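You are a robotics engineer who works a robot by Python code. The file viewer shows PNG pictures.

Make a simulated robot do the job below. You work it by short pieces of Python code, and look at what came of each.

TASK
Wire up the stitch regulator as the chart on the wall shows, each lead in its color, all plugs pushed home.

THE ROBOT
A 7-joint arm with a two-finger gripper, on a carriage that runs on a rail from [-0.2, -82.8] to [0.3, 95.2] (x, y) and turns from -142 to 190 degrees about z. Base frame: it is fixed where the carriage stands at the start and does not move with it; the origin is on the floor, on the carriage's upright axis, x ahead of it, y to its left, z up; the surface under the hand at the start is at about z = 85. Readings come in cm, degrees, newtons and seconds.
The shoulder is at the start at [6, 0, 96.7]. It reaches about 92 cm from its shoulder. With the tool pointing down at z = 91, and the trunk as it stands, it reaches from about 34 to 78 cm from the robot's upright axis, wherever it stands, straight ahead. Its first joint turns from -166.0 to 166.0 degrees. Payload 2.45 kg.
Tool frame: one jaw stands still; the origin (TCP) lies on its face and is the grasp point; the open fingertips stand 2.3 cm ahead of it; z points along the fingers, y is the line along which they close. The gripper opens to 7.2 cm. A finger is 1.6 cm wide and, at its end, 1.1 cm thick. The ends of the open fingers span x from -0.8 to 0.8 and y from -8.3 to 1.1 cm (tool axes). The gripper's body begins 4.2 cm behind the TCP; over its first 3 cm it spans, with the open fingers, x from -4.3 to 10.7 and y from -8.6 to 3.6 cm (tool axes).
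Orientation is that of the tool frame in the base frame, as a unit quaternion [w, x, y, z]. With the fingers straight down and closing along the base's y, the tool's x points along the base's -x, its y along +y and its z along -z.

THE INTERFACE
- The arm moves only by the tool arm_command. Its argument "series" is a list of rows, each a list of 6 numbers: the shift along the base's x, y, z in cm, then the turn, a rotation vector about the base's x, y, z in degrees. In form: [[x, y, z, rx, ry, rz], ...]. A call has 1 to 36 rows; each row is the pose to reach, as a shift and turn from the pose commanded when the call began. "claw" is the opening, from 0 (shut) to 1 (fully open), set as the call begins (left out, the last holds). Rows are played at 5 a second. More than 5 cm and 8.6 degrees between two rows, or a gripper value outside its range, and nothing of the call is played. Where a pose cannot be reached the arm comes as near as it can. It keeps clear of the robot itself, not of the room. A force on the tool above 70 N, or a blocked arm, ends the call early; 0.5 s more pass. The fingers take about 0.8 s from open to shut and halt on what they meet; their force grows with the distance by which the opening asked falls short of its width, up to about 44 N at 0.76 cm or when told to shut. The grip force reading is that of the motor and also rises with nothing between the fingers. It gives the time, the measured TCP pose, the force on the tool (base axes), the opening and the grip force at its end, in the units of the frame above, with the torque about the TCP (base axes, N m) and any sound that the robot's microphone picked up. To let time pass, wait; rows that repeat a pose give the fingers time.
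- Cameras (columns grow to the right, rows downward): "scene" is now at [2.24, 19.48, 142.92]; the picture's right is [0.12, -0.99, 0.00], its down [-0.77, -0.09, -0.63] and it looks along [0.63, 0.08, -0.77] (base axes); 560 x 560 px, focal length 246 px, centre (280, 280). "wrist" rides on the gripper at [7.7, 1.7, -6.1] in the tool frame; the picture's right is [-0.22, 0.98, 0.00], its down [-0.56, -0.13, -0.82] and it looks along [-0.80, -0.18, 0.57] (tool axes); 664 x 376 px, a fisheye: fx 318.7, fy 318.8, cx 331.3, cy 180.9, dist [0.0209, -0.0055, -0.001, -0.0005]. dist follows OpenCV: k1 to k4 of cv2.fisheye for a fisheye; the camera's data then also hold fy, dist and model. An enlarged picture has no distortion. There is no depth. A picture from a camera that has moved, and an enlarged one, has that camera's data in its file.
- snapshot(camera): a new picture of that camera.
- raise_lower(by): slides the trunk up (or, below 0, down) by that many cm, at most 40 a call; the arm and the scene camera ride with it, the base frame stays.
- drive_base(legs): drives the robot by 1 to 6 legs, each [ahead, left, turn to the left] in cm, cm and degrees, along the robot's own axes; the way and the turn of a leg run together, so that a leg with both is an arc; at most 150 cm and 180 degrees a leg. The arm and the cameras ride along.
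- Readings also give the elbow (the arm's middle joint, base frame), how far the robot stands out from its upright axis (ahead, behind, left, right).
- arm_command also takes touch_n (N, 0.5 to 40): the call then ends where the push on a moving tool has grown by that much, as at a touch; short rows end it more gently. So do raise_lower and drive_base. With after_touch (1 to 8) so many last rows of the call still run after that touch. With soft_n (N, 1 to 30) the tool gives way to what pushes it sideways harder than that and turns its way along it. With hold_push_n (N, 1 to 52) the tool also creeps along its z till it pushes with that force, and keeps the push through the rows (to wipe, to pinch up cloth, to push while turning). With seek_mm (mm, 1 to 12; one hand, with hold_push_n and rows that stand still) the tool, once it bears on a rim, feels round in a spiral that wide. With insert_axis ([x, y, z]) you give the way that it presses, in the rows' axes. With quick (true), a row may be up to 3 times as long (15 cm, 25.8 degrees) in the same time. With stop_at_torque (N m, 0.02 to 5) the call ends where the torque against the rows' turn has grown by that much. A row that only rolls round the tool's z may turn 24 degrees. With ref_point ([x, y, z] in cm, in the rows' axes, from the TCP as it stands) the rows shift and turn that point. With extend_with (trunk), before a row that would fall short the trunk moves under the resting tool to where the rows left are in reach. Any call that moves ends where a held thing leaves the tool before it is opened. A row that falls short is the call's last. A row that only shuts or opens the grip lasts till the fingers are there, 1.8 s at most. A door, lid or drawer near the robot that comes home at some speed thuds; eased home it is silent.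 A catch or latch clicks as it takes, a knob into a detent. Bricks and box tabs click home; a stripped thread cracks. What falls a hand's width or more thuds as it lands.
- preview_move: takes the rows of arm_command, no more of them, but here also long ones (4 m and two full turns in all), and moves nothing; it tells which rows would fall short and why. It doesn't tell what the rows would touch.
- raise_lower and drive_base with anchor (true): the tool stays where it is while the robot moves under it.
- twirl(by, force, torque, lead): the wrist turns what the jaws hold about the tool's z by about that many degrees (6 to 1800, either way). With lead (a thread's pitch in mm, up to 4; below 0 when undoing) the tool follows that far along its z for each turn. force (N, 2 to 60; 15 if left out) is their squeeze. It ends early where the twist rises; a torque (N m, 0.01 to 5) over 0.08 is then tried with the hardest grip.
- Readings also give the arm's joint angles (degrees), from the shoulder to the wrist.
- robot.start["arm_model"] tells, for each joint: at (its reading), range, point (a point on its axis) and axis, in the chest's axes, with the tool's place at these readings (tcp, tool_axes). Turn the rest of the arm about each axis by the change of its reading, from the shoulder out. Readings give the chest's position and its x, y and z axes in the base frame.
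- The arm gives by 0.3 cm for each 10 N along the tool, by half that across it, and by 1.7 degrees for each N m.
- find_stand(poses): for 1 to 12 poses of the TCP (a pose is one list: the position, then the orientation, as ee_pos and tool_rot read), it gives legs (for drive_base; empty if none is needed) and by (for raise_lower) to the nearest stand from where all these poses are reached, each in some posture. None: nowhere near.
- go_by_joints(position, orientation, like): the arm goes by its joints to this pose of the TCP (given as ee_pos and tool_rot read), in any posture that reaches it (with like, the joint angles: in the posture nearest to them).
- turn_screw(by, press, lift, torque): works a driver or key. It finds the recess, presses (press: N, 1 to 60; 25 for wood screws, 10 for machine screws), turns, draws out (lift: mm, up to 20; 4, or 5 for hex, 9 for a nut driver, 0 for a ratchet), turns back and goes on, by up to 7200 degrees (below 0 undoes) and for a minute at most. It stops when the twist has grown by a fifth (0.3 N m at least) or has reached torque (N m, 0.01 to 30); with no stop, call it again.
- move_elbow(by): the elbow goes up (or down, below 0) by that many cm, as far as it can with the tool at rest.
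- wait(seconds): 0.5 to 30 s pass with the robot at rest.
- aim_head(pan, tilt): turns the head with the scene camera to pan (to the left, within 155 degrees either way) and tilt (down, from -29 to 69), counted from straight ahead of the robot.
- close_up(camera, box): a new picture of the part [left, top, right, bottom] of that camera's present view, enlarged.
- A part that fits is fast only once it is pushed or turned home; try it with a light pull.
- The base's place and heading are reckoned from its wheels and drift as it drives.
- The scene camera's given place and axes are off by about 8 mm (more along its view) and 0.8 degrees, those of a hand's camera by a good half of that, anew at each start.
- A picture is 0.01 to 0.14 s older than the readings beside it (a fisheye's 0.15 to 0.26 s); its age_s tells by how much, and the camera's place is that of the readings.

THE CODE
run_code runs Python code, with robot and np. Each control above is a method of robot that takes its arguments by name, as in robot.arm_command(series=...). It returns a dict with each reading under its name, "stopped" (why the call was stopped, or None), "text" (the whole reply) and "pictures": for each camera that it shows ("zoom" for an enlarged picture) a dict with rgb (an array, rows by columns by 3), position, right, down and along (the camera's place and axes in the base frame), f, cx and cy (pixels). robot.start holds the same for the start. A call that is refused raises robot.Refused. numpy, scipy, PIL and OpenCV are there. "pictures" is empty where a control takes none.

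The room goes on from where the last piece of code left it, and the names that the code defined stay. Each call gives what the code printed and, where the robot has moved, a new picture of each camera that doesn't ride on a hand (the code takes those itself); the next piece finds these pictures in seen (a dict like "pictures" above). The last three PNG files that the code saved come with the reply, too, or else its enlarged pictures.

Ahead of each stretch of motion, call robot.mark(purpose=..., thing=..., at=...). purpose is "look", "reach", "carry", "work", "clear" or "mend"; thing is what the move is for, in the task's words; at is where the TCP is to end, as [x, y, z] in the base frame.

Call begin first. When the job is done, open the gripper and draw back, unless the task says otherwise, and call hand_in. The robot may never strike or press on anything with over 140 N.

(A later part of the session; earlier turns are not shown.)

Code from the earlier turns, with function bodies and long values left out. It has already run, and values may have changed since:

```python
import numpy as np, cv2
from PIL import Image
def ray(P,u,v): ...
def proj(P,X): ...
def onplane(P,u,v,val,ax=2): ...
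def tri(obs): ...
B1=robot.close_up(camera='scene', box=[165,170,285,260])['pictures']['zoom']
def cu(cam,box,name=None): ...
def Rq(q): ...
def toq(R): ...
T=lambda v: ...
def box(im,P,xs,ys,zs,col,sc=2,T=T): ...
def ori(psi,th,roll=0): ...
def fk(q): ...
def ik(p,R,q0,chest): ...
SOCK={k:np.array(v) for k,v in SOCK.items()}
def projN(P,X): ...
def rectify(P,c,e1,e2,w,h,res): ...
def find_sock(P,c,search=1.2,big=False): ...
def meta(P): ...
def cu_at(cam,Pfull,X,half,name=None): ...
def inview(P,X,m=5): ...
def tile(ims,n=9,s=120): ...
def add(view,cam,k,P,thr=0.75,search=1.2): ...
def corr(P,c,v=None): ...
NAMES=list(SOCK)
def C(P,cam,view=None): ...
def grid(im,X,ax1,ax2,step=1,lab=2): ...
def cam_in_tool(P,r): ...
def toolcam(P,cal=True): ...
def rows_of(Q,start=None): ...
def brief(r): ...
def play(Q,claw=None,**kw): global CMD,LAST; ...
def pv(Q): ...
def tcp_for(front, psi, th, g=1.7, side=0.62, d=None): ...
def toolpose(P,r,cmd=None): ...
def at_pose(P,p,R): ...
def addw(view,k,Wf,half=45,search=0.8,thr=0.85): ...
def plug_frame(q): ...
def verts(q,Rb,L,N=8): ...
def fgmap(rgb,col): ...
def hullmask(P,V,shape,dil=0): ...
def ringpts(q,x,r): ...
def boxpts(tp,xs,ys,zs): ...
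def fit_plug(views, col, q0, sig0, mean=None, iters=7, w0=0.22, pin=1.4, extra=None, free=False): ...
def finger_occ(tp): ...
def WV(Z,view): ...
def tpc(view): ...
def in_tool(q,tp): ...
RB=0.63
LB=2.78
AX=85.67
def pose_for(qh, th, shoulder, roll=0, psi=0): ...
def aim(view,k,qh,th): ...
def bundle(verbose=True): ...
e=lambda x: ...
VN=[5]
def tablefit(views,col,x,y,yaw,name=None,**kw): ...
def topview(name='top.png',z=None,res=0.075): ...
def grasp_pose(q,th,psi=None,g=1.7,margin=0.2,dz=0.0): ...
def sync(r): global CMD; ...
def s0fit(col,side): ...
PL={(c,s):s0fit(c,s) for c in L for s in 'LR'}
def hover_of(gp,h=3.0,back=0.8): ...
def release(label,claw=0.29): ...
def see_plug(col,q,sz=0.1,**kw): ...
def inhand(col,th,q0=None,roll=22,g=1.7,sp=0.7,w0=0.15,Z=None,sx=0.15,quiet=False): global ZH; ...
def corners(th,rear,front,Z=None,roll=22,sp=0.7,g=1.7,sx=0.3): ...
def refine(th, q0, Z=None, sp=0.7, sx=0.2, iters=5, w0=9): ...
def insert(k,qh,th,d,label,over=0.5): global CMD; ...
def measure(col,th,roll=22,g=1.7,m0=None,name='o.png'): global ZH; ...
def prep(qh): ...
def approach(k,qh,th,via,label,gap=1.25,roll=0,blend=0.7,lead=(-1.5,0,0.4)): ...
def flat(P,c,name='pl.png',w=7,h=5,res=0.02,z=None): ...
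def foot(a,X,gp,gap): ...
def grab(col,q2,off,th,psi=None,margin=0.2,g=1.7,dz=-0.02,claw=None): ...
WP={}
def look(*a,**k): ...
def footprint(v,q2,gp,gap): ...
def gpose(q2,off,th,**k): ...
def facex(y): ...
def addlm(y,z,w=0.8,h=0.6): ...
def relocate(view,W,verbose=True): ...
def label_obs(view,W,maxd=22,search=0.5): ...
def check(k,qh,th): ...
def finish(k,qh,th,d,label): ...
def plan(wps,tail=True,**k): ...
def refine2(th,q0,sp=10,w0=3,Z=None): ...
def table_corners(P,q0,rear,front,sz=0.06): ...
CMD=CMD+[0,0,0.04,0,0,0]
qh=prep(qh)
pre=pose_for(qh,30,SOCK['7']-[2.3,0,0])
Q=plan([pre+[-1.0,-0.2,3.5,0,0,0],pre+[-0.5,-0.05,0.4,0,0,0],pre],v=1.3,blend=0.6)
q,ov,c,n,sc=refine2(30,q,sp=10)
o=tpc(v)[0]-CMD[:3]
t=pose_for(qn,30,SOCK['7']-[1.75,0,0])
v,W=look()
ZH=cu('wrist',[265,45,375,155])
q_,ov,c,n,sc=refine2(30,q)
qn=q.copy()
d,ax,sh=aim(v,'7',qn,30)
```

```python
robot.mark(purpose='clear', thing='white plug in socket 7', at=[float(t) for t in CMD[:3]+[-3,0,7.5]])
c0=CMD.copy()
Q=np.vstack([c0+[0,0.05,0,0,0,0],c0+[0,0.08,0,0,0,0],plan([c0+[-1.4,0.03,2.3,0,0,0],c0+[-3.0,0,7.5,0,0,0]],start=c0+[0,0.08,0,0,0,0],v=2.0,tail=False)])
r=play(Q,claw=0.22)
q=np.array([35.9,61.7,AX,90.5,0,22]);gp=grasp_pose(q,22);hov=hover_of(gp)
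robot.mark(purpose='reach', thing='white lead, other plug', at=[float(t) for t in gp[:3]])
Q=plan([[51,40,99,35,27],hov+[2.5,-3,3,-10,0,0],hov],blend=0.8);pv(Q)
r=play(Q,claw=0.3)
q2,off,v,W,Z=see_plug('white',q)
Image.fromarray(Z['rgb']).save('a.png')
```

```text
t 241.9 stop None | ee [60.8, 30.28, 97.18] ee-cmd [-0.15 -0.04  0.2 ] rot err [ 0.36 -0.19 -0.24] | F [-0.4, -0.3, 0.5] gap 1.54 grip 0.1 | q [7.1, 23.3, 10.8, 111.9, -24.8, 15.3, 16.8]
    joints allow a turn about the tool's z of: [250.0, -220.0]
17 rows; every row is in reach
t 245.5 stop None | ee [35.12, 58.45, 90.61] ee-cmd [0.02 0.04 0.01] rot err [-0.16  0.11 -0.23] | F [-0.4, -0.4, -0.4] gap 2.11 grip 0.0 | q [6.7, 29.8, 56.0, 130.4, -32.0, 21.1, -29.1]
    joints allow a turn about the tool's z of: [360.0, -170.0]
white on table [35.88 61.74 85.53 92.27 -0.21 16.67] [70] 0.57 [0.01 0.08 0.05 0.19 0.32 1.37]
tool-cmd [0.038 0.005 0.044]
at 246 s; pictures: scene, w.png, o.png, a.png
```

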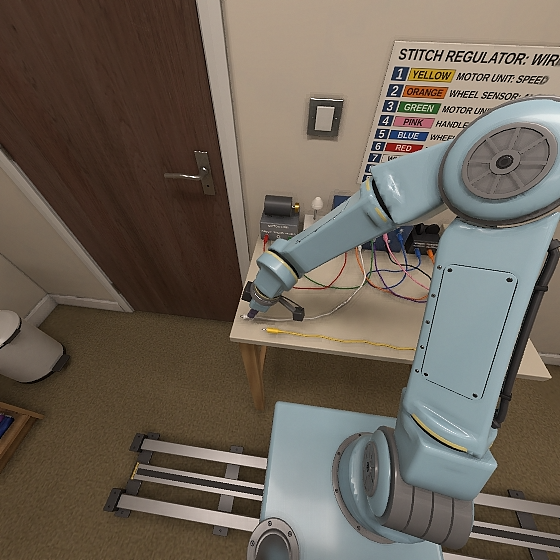

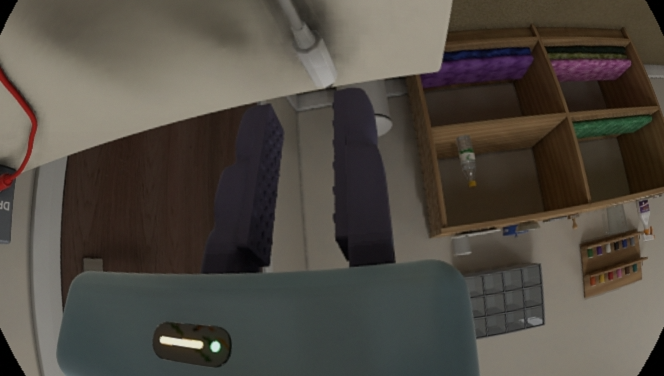

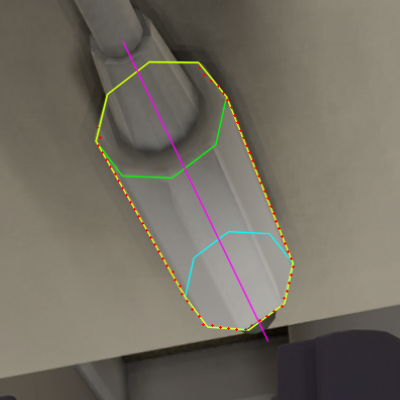

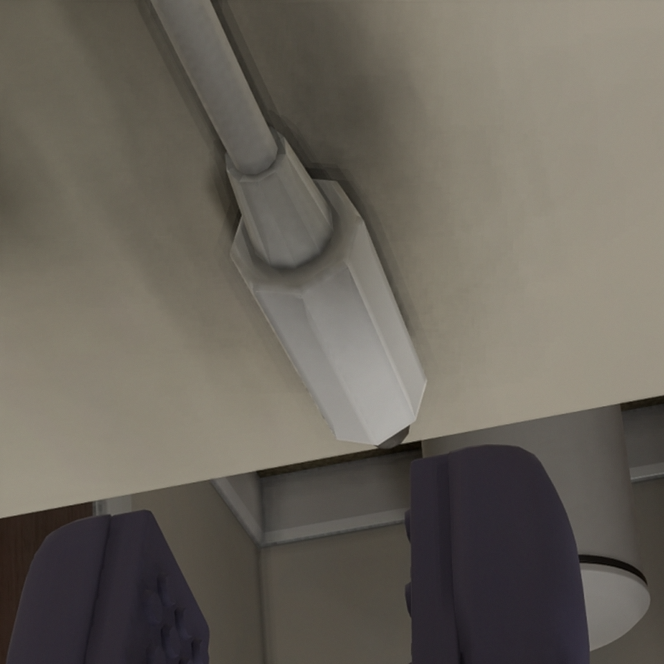

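```python
print('lamp top',tri([(C(B1,'scene','s0'),270,163),(WV(WP['w29'],'w29'),592,297)]),tri([(C(B1,'scene','s0'),270,163),(WV(WP['w53'],'w53'),595,219)]))
qh=grab('white',q2,off,22,g=1.85,margin=0.28,dz=-0.12)
```

```text
lamp top (array([ 69.575,  45.099, 101.612]), [0.043456263628329904, 0.04345626362834102]) (array([ 69.451,  45.127, 101.631]), [0.12259148044537699, 0.12259148044540231])
t 247.4 stop None | ee [34.97, 59.02, 87.48] ee-cmd [-0.06 -0.05  0.02] rot err [-0.07  0.34 -0.22] | F [-1.0, -1.0, -0.5] gap 2.11 grip 0.1 | q [0.3, 32.8, 48.9, 130.9, -34.6, 15.8, -26.5]
    joints allow a turn about the tool's z of: [300.0, -170.0]
t 248.2 stop None | ee [34.99, 59.03, 87.46] ee-cmd [-0.04 -0.04 -0.  ] rot err [-0.07  0.34 -0.22] | F [0.4, 0.9, 0.2] gap 1.11 grip 43.6 | q [0.2, 32.8, 48.8, 130.9, -34.6, 15.8, -26.5]
    mean force: [0.02, -0.05, -0.21] / joints allow a turn about the tool's z of: [300.0, -170.0]
in hand [ 2.395 -0.577 -1.787 -0.545 -0.89  21.286] cost 3.4 n 31 good 28.1
at 248 s; pictures: scene, o.png
```

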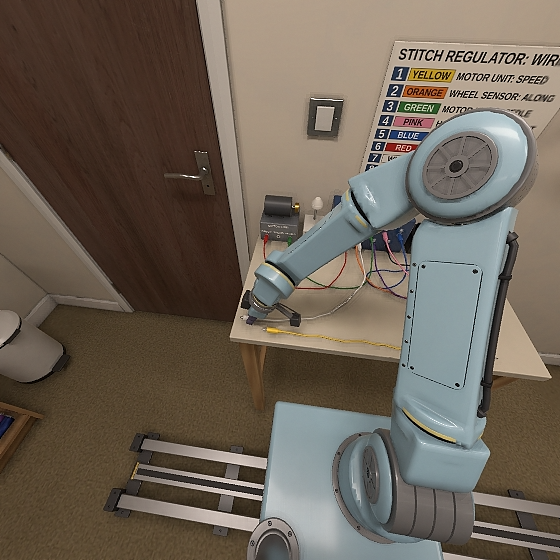

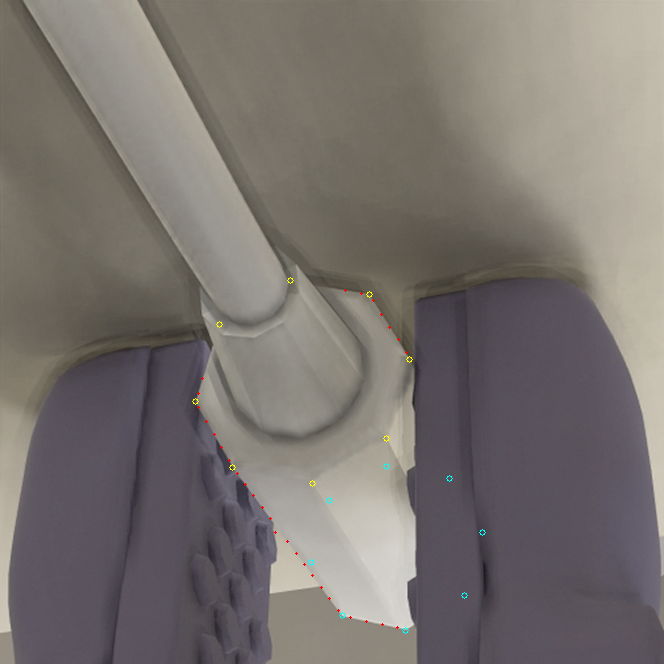

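```python
def check(k,qh,th):
    global ZH
    v,W=look();relocate(v,W)
    ZH=cu('wrist',[265,45,375,155]);m=qh+[0,0,.05,0,0,0];res=[]
    for dp in(0,-3,3,6):
        s=m.copy();s[4]+=dp;s[2]+=np.radians(dp)*1.2
        try:res.append(refine(th,s,sp=3,sx=.3,w0=7))
        except Exception:pass
    res.sort(key=lambda x:-(x[4]-x[2]*.5));q,ov,c,n,sc=res[0];Image.fromarray(ov).save('o.png')
    print('in hand',q,'cost',round(c,1),n,round(sc,1))
    d,ax,sh=aim(v,k,qh,th);print('change in hand',(q-m)[:5].round(2));return d,q
qh=prep(qh);qh[0]+=0.1
via=[CMD+[0.8,-0.8,6,0,0,0],[45,52,98,48,22,0],[56,46,94,5,22,0]]
d,q=approach('LIGHT',qh,22,via,'white lead, plug to needle light LIGHT',lead=(-1.8,0,0.9),blend=0.8,gap=1.3)
Sc=topview()
```

```text
pre [62.618 45.693 88.998  0.164 22.445  0.   ]
t 252.4 stop None | ee [62.59, 45.76, 89.02] ee-cmd [-0.03  0.07  0.02] rot err [ 0.22  0.19 -0.12] | F [0.0, -0.6, -0.7] gap 1.11 grip 43.9 | q [-11.7, 37.1, 9.6, 100.0, -38.0, 28.7, 36.8]
    joints allow a turn about the tool's z of: [230.0, -230.0]
w58 ['SPEED'] off [ 0.06 -0.04  0.12 -0.04  0.1   0.05] max res 0.1
w58 1 sockets 16 labels; off [ 0.06 -0.1   0.07 -0.02  0.15  0.03] max res 1.0 label shift [ 0.    -0.021 -0.003]
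in hand [ 2.395 -0.553 -1.796 -0.254 -1.008 21.303] cost 1.6 31 30.2
shoulder [65.134 45.273 87.301] axis deg y,z [-0.042 -0.042] socket - tip [ 1.295 -0.149 -0.121] | tool-cmd [0.007 0.146 0.125]
change in hand [-0.1   0.02 -0.01 -0.09 -0.56]
at 252 s; pictures: scene, w.png, o.png, top.png
```

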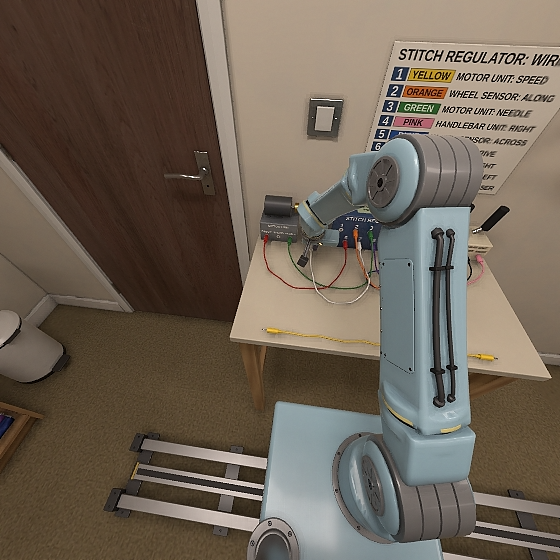

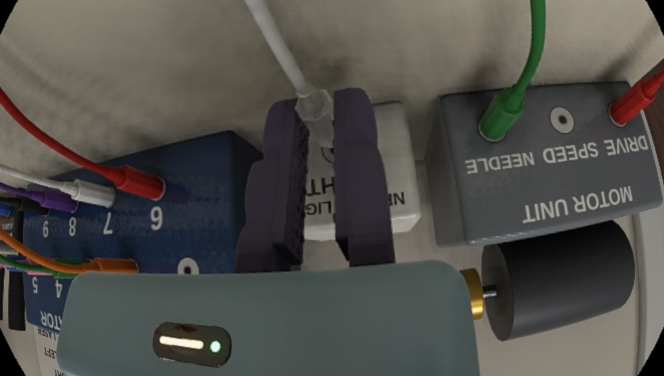

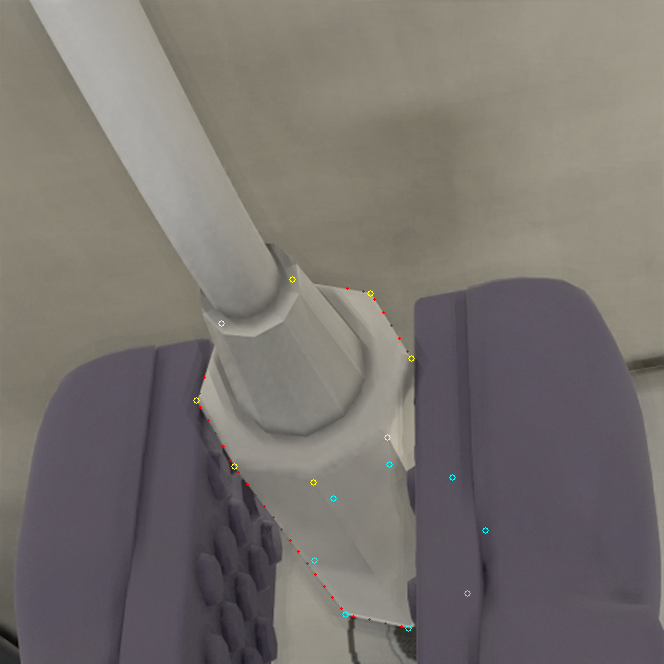

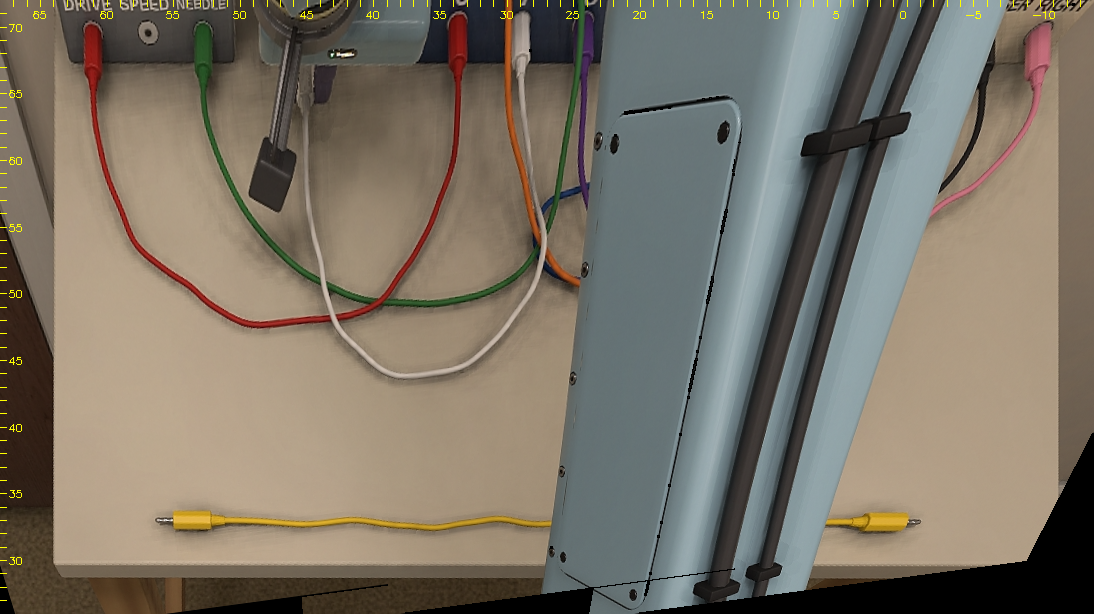

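```python
ok=finish('LIGHT',qh,22,d+[0,0,0.01],'white plug into needle light LIGHT')
for s,th in(('L',22),('R',22),('L',18),('R',18)):
    gp=grasp_pose(PL['yellow',s],th);q0=np.array(LAST['joint angles'])
    print(s,th,ik(gp[:3],ori(*gp[3:]),q0,np.array([0,29.4,96.76])))
    Q=plan([CMD+[-2,0,4,0,0,0],(CMD+gp)/2+[0,0,9,0,0,0],hover_of(gp),gp],blend=0.8);pv(Q)
```

```text
t 253.9 stop None | ee [64.1, 45.55, 88.96] ee-cmd [-0.32  0.01  0.07] rot err [ 0.34  0.43 -0.1 ] | F [-4.7, 1.1, 0.5] gap 1.11 grip 43.9 | q [-10.4, 38.9, 10.7, 96.6, -37.6, 30.8, 34.0]
    joints allow a turn about the tool's z of: [230.0, -220.0]
t 255.0 stop None | ee [64.8, 45.64, 89.06] ee-cmd [-0.56  0.1   0.17] rot err [ 0.27  0.54 -0.34] | F [-14.7, -1.0, 1.9] gap 1.11 grip 43.3 | q [-10.3, 39.7, 10.9, 94.9, -37.4, 32.1, 33.2]
    joints allow a turn about the tool's z of: [230.0, -220.0] / heard: snap
t 255.7 stop None | ee [64.77, 45.62, 89.03] ee-cmd [0.   0.08 0.14] rot err [ 0.36 -0.04 -0.21] | F [2.0, 0.9, 0.4] gap 1.11 grip 43.6 | q [-10.5, 39.3, 10.5, 95.8, -37.6, 30.7, 34.0]
    joints allow a turn about the tool's z of: [230.0, -220.0]
home: True
w59 ['SPEED'] off [ 0.    0.02  0.04 -0.03  0.03 -0.01] max res 0.0
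w59 1 sockets 15 labels; off [-0.05 -0.06  0.06 -0.01  0.06 -0.02] max res 1.1 label shift [ 0.    -0.03  -0.011]
shoulder [67.303 45.126 87.232] axis deg y,z [-0.115  0.122] socket - tip [-0.874 -0.001 -0.054] | tool-cmd [0.022 0.147 0.16 ]
L 22 (array([ 15.725,  31.17 ,  58.949, 142.255, -55.412,  12.565,  -6.87 ]), np.float64(0.0018805753728859396))
18 rows; every row is in reach
R 22 (array([  4.502,  25.472, -37.107, 137.259, -17.983,   9.844,  65.189]), np.float64(0.001278048038255842))
19 rows; every row is in reach
L 18 (array([ 12.548,  30.111,  57.453, 140.798, -52.211,  17.116, -10.457]), np.float64(0.0017562241713393603))
18 rows; every row is in reach
R 18 (array([ 14.052,  23.464, -27.591, 135.653, -19.156,  14.15 ,  62.379]), np.float64(0.0009702775439780116))
19 rows; every row is in reach
at 256 s; pictures: scene, w.png
```

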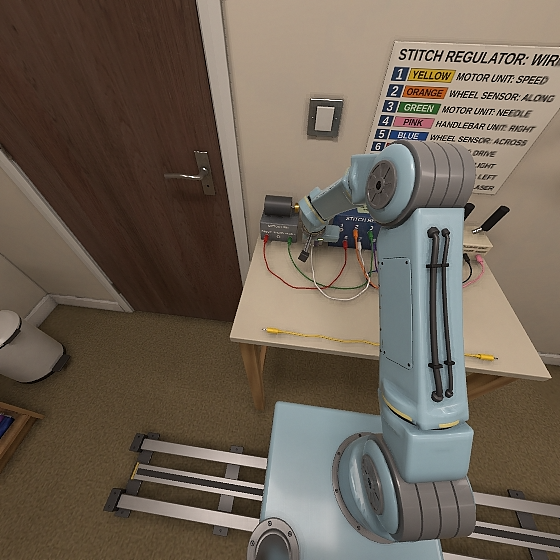

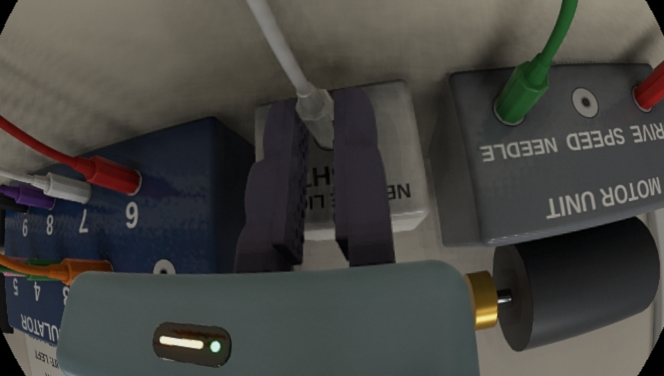

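```python
q=PL['yellow','R']+[-0.1,0,0,0,0,0];gp=grasp_pose(q,22,g=1.8);hov=hover_of(gp,3,0.6)
release('white plug in LIGHT',claw=0.29)
robot.mark(purpose='reach', thing='yellow lead, right plug', at=[float(t) for t in gp[:3]])
Q=plan([CMD+[-2.4,0.05,4.5,0,0,0],[52,34,99,-18,22],[39,11,96,-75,22],hov],blend=0.8);pv(Q)
r=play(Q)
q2,off,v,W,Z=see_plug('yellow',q)
```

```text
t 256.8 stop None | ee [64.76, 45.66, 88.89] ee-cmd [-0.01 -0.    0.  ] rot err [ 0.22 -0.15 -0.12] | F [-0.3, 0.2, 0.1] gap 2.11 grip 0.1 | q [-10.7, 39.4, 10.4, 95.9, -37.6, 30.4, 34.2]
    joints allow a turn about the tool's z of: [230.0, -220.0]
20 rows; every row is in reach
t 261.3 stop None | ee [33.41, 3.86, 90.78] ee-cmd [-0.04  0.07  0.18] rot err [-0.02 -0.07  0.09] | F [-0.7, -0.1, -0.4] gap 2.11 grip 0.1 | q [12.5, 17.4, -25.2, 136.7, -41.6, 20.0, 82.7]
    joints allow a turn about the tool's z of: [270.0, -280.0]
yellow on table [ 32.59   0.76  85.67 -90.41  -0.2   20.32] [70] 0.56 [0.01 0.06 0.04 0.17 0.32 1.19]
tool-cmd [-0.014  0.032  0.095]
at 261 s; pictures: scene, w.png, o.png
```

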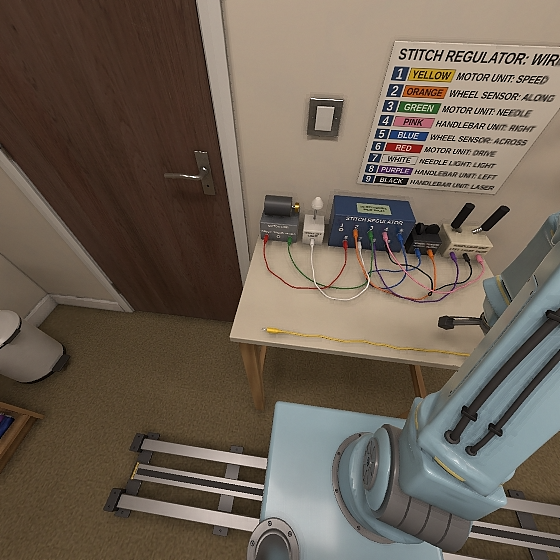

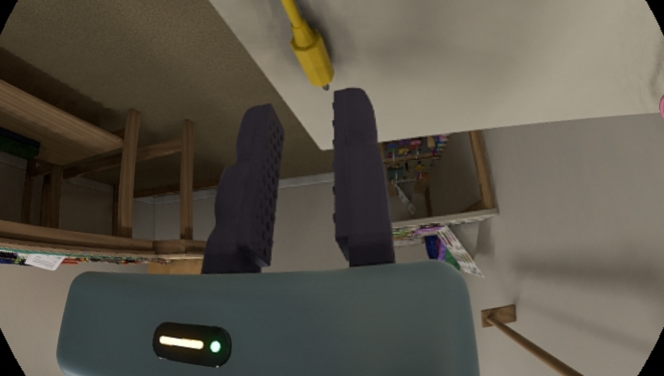

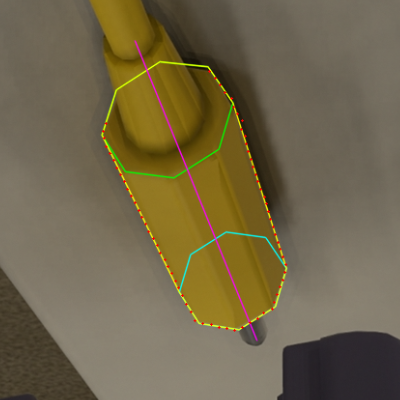

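```python
qh=grab('yellow',q2,off,22,g=1.8,margin=0.25,dz=-0.1)
if qh is not None and abs(qh[0]-2.5)<0.6 and abs(qh[2]+1.83)<0.25:
    qh=prep(qh);qh[0]+=0.1
    via=[CMD+[1.5,0.8,5.5,0,0,0],[47,12,101,-62,22,0],[56,32,101,-12,22,0]]
    d,q=approach('1',qh,22,via,'yellow lead, plug to socket 1',lead=(-1.8,0,1.6),blend=0.8)
    Sc=topview()
```

```text
t 263.3 stop None | ee [33.38, 3.36, 87.52] ee-cmd [-0.12  0.06  0.07] rot err [-0.02 -0.12 -0.23] | F [0.8, -0.4, -0.8] gap 2.11 grip 0.1 | q [10.6, 23.3, -28.7, 137.6, -41.7, 12.5, 88.6]
    joints allow a turn about the tool's z of: [210.0, -290.0]
t 264.0 stop None | ee [33.38, 3.37, 87.52] ee-cmd [-0.12  0.07  0.07] rot err [-0.02 -0.12 -0.23] | F [-0.6, -0.1, -0.6] gap 1.1 grip 43.7 | q [10.5, 23.3, -28.7, 137.6, -41.7, 12.5, 88.6]
    mean force: [0.06, 0.14, -0.09] / joints allow a turn about the tool's z of: [210.0, -290.0]
in hand [ 2.535 -0.562 -1.847 -0.327 -0.849 22.988] cost 3.4 n 30 good 28.4
pre [62.077 37.174 94.363  0.098 22.425  0.   ]
t 268.2 stop None | ee [61.93, 37.22, 94.6] ee-cmd [-0.15  0.05  0.24] rot err [ 0.11 -0.06 -0.08] | F [-0.9, 0.2, -0.5] gap 1.1 grip 44.0 | q [0.5, 29.7, 13.7, 103.2, -31.4, 31.6, 20.8]
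    joints allow a turn about the tool's z of: [250.0, -210.0]
w61 ['SPEED'] off [ 0.03  0.04  0.12 -0.06  0.05  0.  ] max res 0.1
w61 1 sockets 12 labels; off [-0.06 -0.02 -0.07 -0.09  0.17 -0.  ] max res 0.6 label shift [ 0.    -0.036 -0.002]
in hand [ 2.526 -0.554 -1.851 -0.665 -1.01  22.3  ] cost 2.8 29 28.3
shoulder [64.606 36.804 92.624] axis deg y,z [-0.161  0.055] socket - tip [ 1.371 -0.183 -0.14 ] | tool-cmd [-0.121  0.196  0.136]
change in hand [-0.11  0.01 -0.   -0.57 -0.59]
at 268 s; pictures: scene, w.png, o.png, top.png
```

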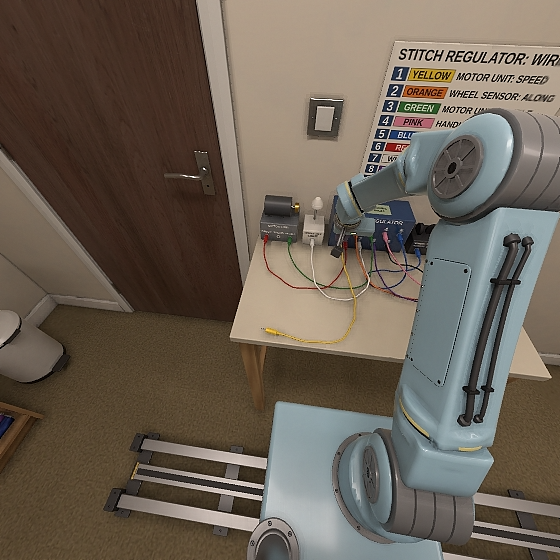

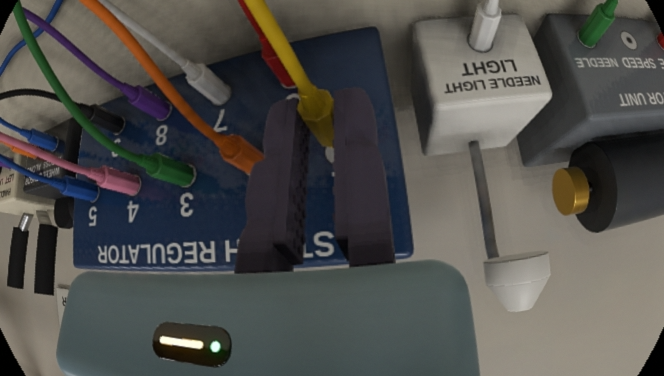

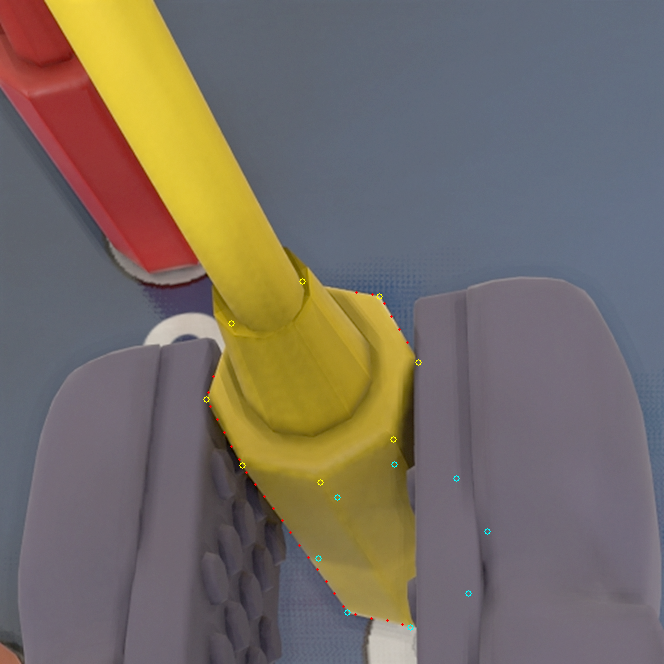

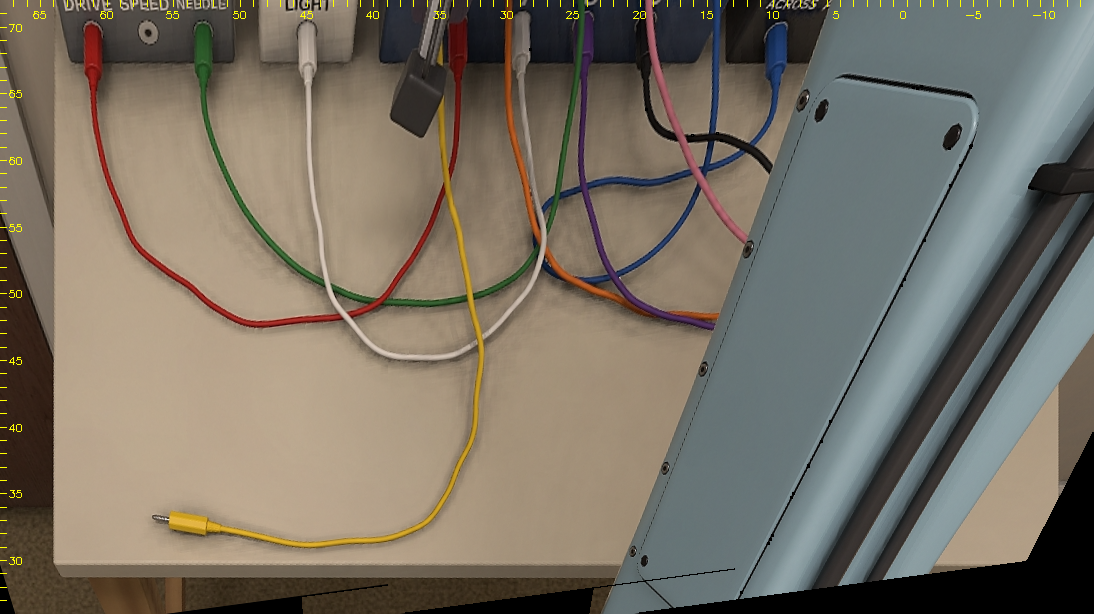

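```python
ok=finish('1',qh,22,d+[0,0,0.03],'yellow plug into socket 1')
Sc=topview()
Zs=C(cu_at('scene',Sc,[32.6,54,AX],46),'scene','s1')
qy,ov=tablefit([(Zs,[])],'yellow',32.9,55.3,82,'o.png',w0=0.6)
```

```text
t 269.7 stop None | ee [64.02, 37.16, 94.38] ee-cmd [-0.17  0.17  0.13] rot err [ 0.13  0.05 -0.19] | F [-4.5, 1.6, 0.2] gap 1.1 grip 43.9 | q [1.1, 32.2, 14.1, 98.9, -31.4, 33.9, 18.6]
    joints allow a turn about the tool's z of: [250.0, -210.0]
t 270.8 stop None | ee [64.6, 37.2, 94.44] ee-cmd [-0.75  0.21  0.19] rot err [ 0.04  0.64 -0.32] | F [-17.7, 0.5, 0.5] gap 1.1 grip 43.8 | q [1.1, 33.3, 14.3, 96.7, -31.4, 36.0, 17.4]
    joints allow a turn about the tool's z of: [240.0, -210.0] / heard: snap
t 271.4 stop None | ee [64.58, 37.19, 94.41] ee-cmd [-0.1   0.2   0.16] rot err [-0.    0.05 -0.1 ] | F [0.2, 2.0, -0.7] gap 1.1 grip 43.7 | q [1.2, 32.9, 14.2, 97.5, -31.4, 34.8, 17.8]
    joints allow a turn about the tool's z of: [250.0, -210.0]
home: True
w62 0 sockets 15 labels; off [ 0.01  0.05  0.01 -0.01  0.1  -0.01] max res 0.3 label shift [ 0.    -0.104  0.025]
shoulder [67.303 36.645 92.518] axis deg y,z [-0.152 -0.147] socket - tip [-1.325 -0.025 -0.03 ] | tool-cmd [-0.018  0.219  0.15 ]
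yellow on table [32.86 55.22 85.67 78.5   0.01 16.02] [76] 0.13 [0.01 0.01 0.02 0.39 0.3  1.59]
at 271 s; pictures: scene, w.png, top.png, o.png
```

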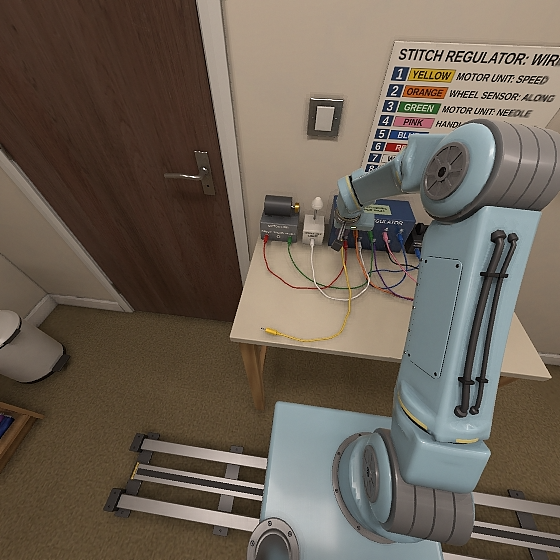

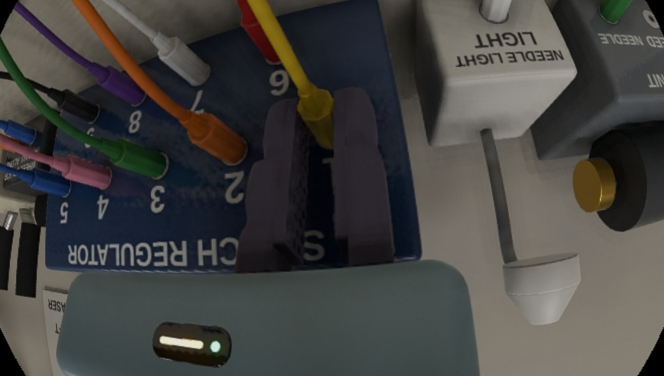

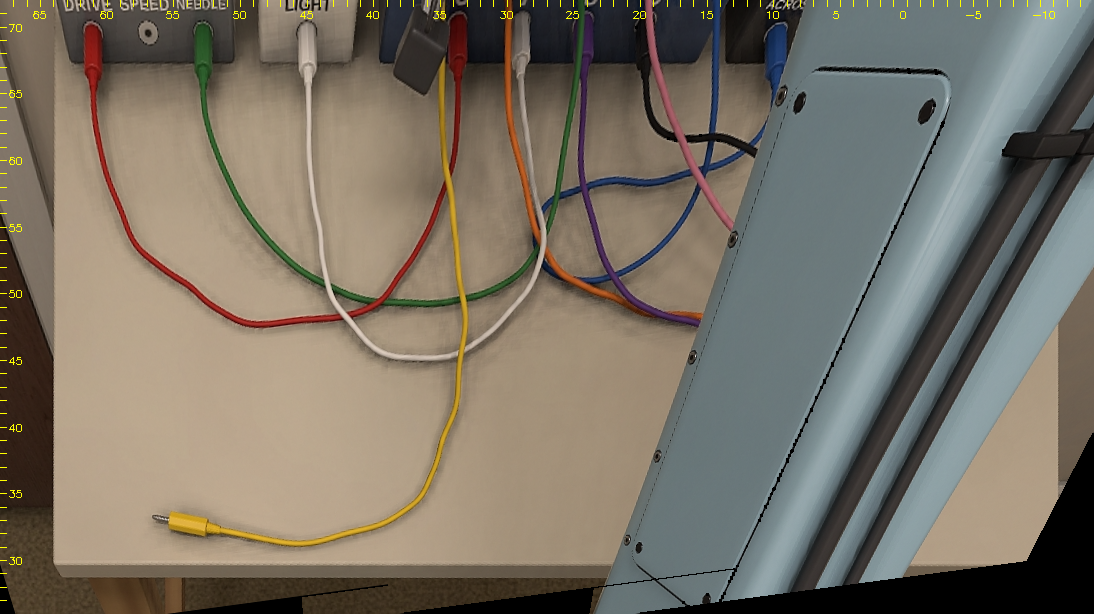

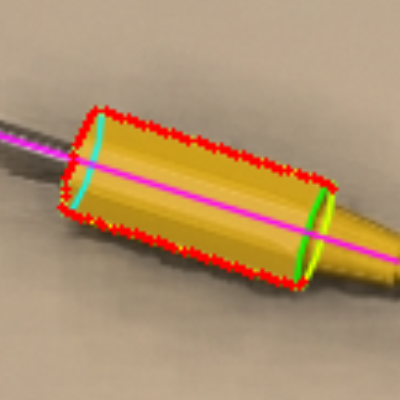

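```python
gp=grasp_pose(qy,21,g=1.85);hov=hover_of(gp,3,0.5)
way=lambda:[CMD+[-2.2,0.05,4.2,0,0,0],[46,46,99,38,22],hov+[2,-0.5,2.5,-6,0,0],hov]
t=robot.preview_move(series=rows_of(plan(way()+[gp+[0,0,-0.2,0,0,0]],blend=0.8)))['text'];print(t)
if 'every row is in reach' in t:
    release('yellow plug in socket 1',claw=0.29)
    robot.mark(purpose='reach', thing='yellow lead, other plug', at=[float(t) for t in gp[:3]])
    r=play(plan(way(),blend=0.8))
    q2,off,v,W,Z=see_plug('yellow',qy)
```

```text
every row is in reach
t 272.2 stop None | ee [64.57, 37.25, 94.41] ee-cmd [-0.11  0.14  0.16] rot err [0.09 0.05 0.04] | F [-0.1, 1.7, -1.2] gap 2.07 grip 0.1 | q [1.2, 32.9, 14.3, 97.5, -31.3, 34.6, 17.9]
    joints allow a turn about the tool's z of: [250.0, -210.0]
t 275.8 stop None | ee [31.32, 52.4, 90.62] ee-cmd [-0.11  0.04  0.02] rot err [ 0.05 -0.02 -0.47] | F [-0.4, 0.1, -0.2] gap 2.07 grip 0.1 | q [11.1, 18.6, 53.3, 143.5, -12.7, 10.0, -32.3]
    joints allow a turn about the tool's z of: [280.0, -190.0]
yellow on table [32.9  55.15 85.69 78.66 -0.29 15.23] [70] 0.37 [0.03 0.06 0.04 0.18 0.35 1.31]
tool-cmd [-0.    -0.006  0.044]
at 276 s; pictures: scene, w.png, o.png
```

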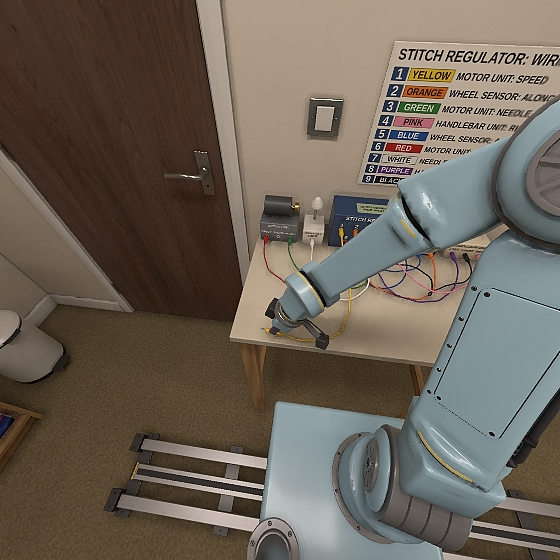

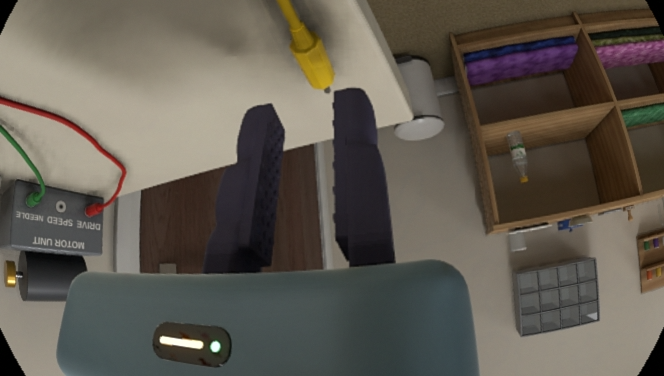

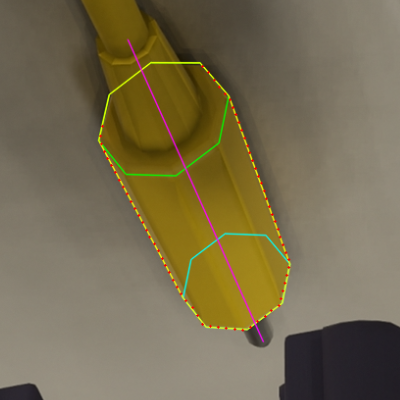

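```python
qh=grab('yellow',q2,off,21,g=1.85,margin=0.25,dz=-0.1)
if qh is not None and abs(qh[0]-2.5)<0.6 and abs(qh[2]+1.83)<0.25:
    qh=prep(qh);qh[0]+=0.1
    via=[CMD+[1.5,0.8,5.5,0,0,0],[45,56,98,42,21,0],[56.5,57.2,94,4,21,0]]
    d,q=approach('SPEED',qh,21,via,'yellow lead, plug to motor unit SPEED',lead=(-1.8,0,0.9),blend=0.8)
```

```text
t 277.7 stop None | ee [31.5, 52.73, 87.39] ee-cmd [-0.03 -0.06 -0.09] rot err [ 0.15  0.16 -0.27] | F [-0.4, 0.2, -0.6] gap 2.07 grip 0.1 | q [-0.7, 22.3, 40.7, 144.6, -13.9, 2.5, -28.8]
    joints allow a turn about the tool's z of: [300.0, -200.0]
t 278.4 stop None | ee [31.5, 52.73, 87.39] ee-cmd [-0.03 -0.06 -0.09] rot err [ 0.15  0.16 -0.27] | F [0.5, -1.4, -1.0] gap 1.1 grip 43.8 | q [-0.7, 22.3, 40.7, 144.6, -13.9, 2.5, -28.8]
    mean force: [-0.12, 0.04, -0.02] / joints allow a turn about the tool's z of: [300.0, -200.0]
in hand [ 2.541 -0.581 -1.771 -0.172 -0.125 23.056] cost 0.9 n 31 good 30.3
pre [62.106 57.218 88.993  0.051 21.062  0.   ]
t 282.2 stop None | ee [62.09, 57.11, 88.97] ee-cmd [-0.02 -0.11 -0.02] rot err [ 0.02 -0.03 -0.16] | F [0.7, -0.4, -0.2] gap 1.1 grip 43.7 | q [-27.5, 41.7, 3.3, 89.5, -33.2, 37.5, 38.2]
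    joints allow a turn about the tool's z of: [220.0, -230.0]
w64 0 sockets 9 labels; off [ 0.02 -0.02 -0.04 -0.15  0.09  0.05] max res 0.2 label shift [ 0.     0.011 -0.022]
in hand [ 2.508 -0.552 -1.763 -0.106 -0.23  23.53 ] cost 2.5 30 28.8
shoulder [64.622 56.68  87.247] axis deg y,z [-0.189  0.018] socket - tip [ 1.378 -0.036 -0.073] | tool-cmd [-0.127  0.048  0.072]
change in hand [-0.13  0.03  0.01 -0.05 -0.17]
at 282 s; pictures: scene, w.png, o.png
```

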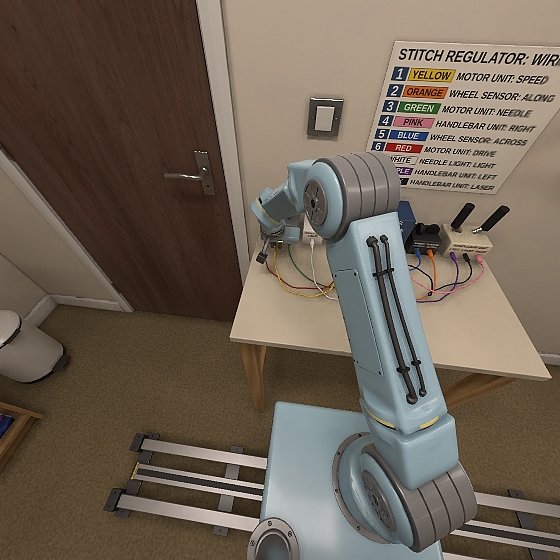

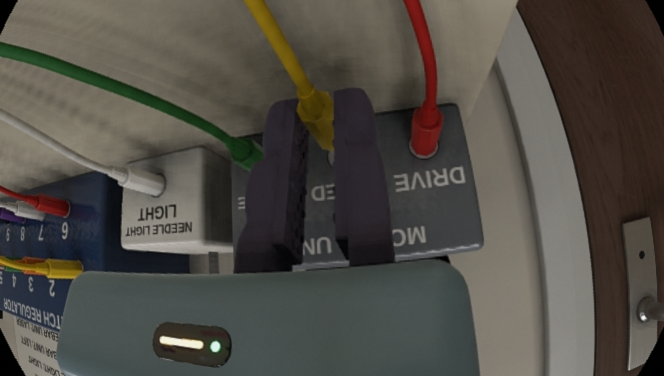

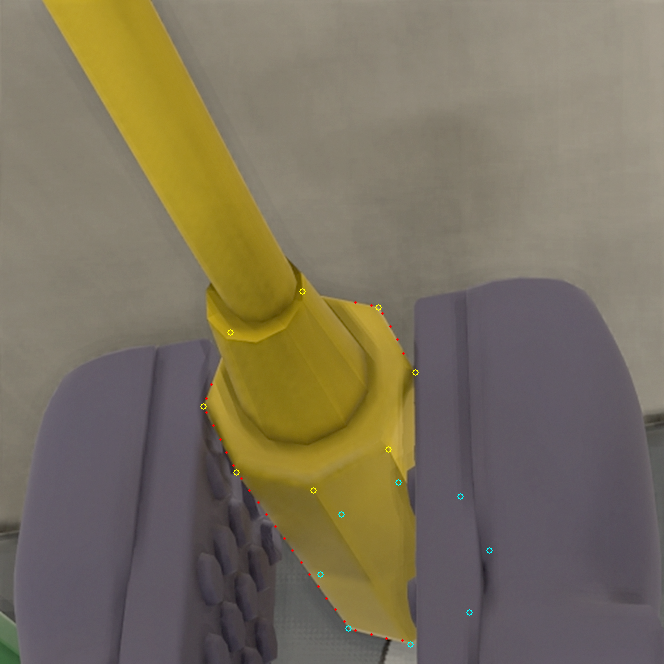

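```python
ok=finish('SPEED',qh,21,d+[0,0,0.01],'yellow plug into motor unit SPEED')
```

```text
t 283.7 stop None | ee [64.12, 57.13, 89.02] ee-cmd [-0.11 -0.05  0.09] rot err [-0.05  0.2  -0.41] | F [-2.4, -2.0, -0.4] gap 1.1 grip 43.7 | q [-26.2, 44.0, 4.0, 84.8, -33.0, 40.3, 35.1]
    joints allow a turn about the tool's z of: [220.0, -220.0]
t 284.8 stop None | ee [64.77, 57.11, 89.02] ee-cmd [-0.61 -0.07  0.09] rot err [-0.23  0.67 -0.68] | F [-16.9, -3.8, 0.5] gap 1.1 grip 43.5 | q [-25.6, 45.1, 4.4, 82.4, -32.9, 42.5, 33.4]
    joints allow a turn about the tool's z of: [220.0, -220.0] / heard: snap
t 285.4 stop None | ee [64.75, 57.09, 88.99] ee-cmd [ 0.02 -0.09  0.06] rot err [ 0.06  0.08 -0.39] | F [-0.1, 0.2, 0.0] gap 1.1 grip 44.1 | q [-25.7, 44.7, 4.3, 83.3, -32.9, 41.1, 34.0]
    joints allow a turn about the tool's z of: [220.0, -220.0]
home: True
w65 0 sockets 10 labels; off [-0.14 -0.   -0.03 -0.1   0.14  0.03] max res 0.4 label shift [ 0.    -0.053 -0.026]
shoulder [67.355 56.655 87.214] axis deg y,z [-0.415 -0.096] socket - tip [-1.355 -0.006 -0.037] | tool-cmd [-0.015  0.073  0.106]
at 285 s; pictures: scene, w.png
```

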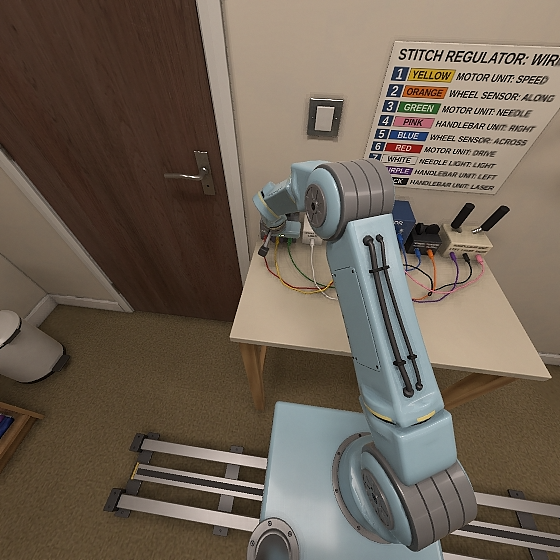

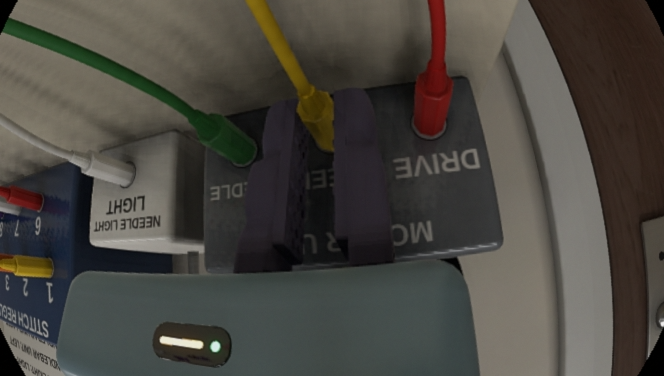

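```python
c0=CMD.copy();end=[52,24,110,0,0,0]
robot.mark(purpose='clear', thing='yellow plug in SPEED', at=end[:3])
Q=np.vstack([c0+[0,0.06,0,0,0,0],c0+[0,0.12,0,0,0,0],plan([c0+[-2.4,0.15,5,0,0,0],c0+[-4.5,-0.5,10,0,-2,0]],start=c0+[0,0.12,0,0,0,0],tail=False,ease=2)])
r=play(Q,claw=0.28)
r=play(plan([[55,44,107,0,8,0],end],blend=0.8),claw=1.0)
v,W=look();relocate(v,W)
Sc=topview()
cu('scene',[255,190,375,310],'s1.png')
Zw=cu('wrist',[330,0,500,170]);Image.fromarray(Zw['rgb'][::-1,::-1]).save('s2.png')
```

```text
t 287.4 stop None | ee [60.1, 56.77, 99.06] ee-cmd [-0.13  0.09  0.13] rot err [-0.06 -0.28 -0.41] | F [0.2, -0.2, -0.7] gap 2.05 grip 0.1 | q [-26.3, 33.0, 5.8, 86.3, -32.4, 53.0, 27.9]
    joints allow a turn about the tool's z of: [260.0, -220.0]
t 290.6 stop None | ee [51.98, 24.05, 110.02] ee-cmd [-0.02  0.05  0.02] rot err [ 0.11 -0.11 -0.34] | F [0.3, -0.8, 0.3] gap 7.16 grip 0.1 | q [8.7, 15.1, 2.9, 93.4, -25.2, 84.9, -30.2]
    joints allow a turn about the tool's z of: [210.0, -150.0]
at 291 s; pictures: scene, top.png, s1.png, s2.png
```

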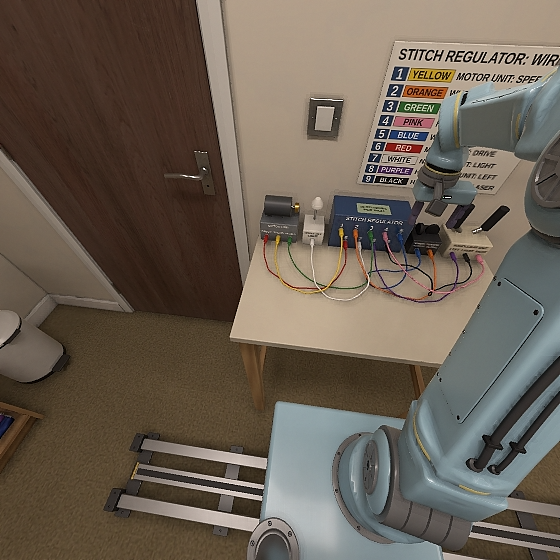

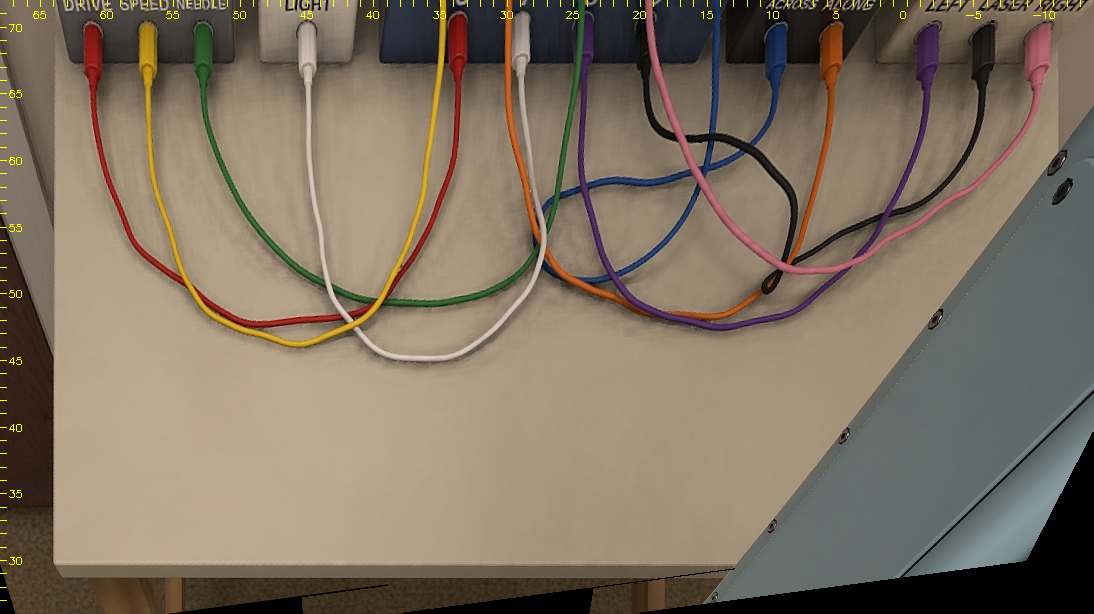

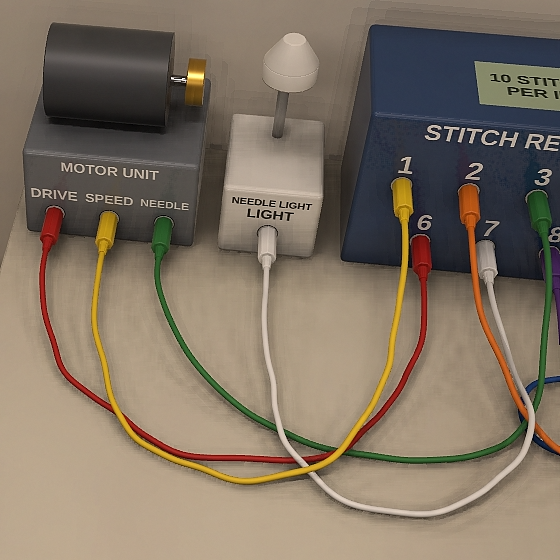

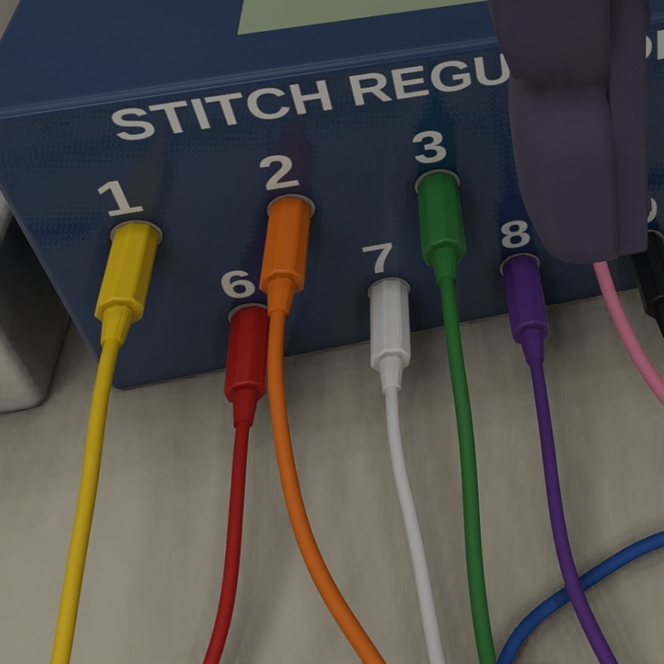

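```python
WIRE={'1':'yellow','SPEED':'yellow','2':'orange','ALONG':'orange','3':'green','NEEDLE':'green','4':'pink','RIGHT':'pink','5':'blue','ACROSS':'blue','6':'red','DRIVE':'red','7':'white','LIGHT':'white','8':'purple','LEFT':'purple','9':'black','LASER':'black'}
ims=[]
for k in NAMES:
    P=C(cu_at('scene',Sc,SOCK[k]-[1.4,0,0],14),'scene','s1');im=np.clip((P['rgb']/255.)**0.75*290,0,255).astype(np.uint8).copy()
    qq=np.r_[SOCK[k],0,0,22]
    for x,rad in((0,RB),(-LB,RB)):
        cv2.polylines(im,[np.int32(projN(P,ringpts(qq,x,rad))-.5)],True,(0,255,255),1,cv2.LINE_AA)
    im=im[110:430,120:440].copy();cv2.putText(im,f'{k} {WIRE[k]}',(4,24),0,0.8,(255,255,255),2);ims.append(im)
Image.fromarray(tile(ims,6,200)).save('t.png')
cu('scene',[385,215,495,325],'s1.png')
Zw=cu('wrist',[130,0,330,200]);Image.fromarray(Zw['rgb'][::-1,::-1]).save('s2.png')
```

```text
at 291 s; pictures: t.png, s1.png, s2.png
```

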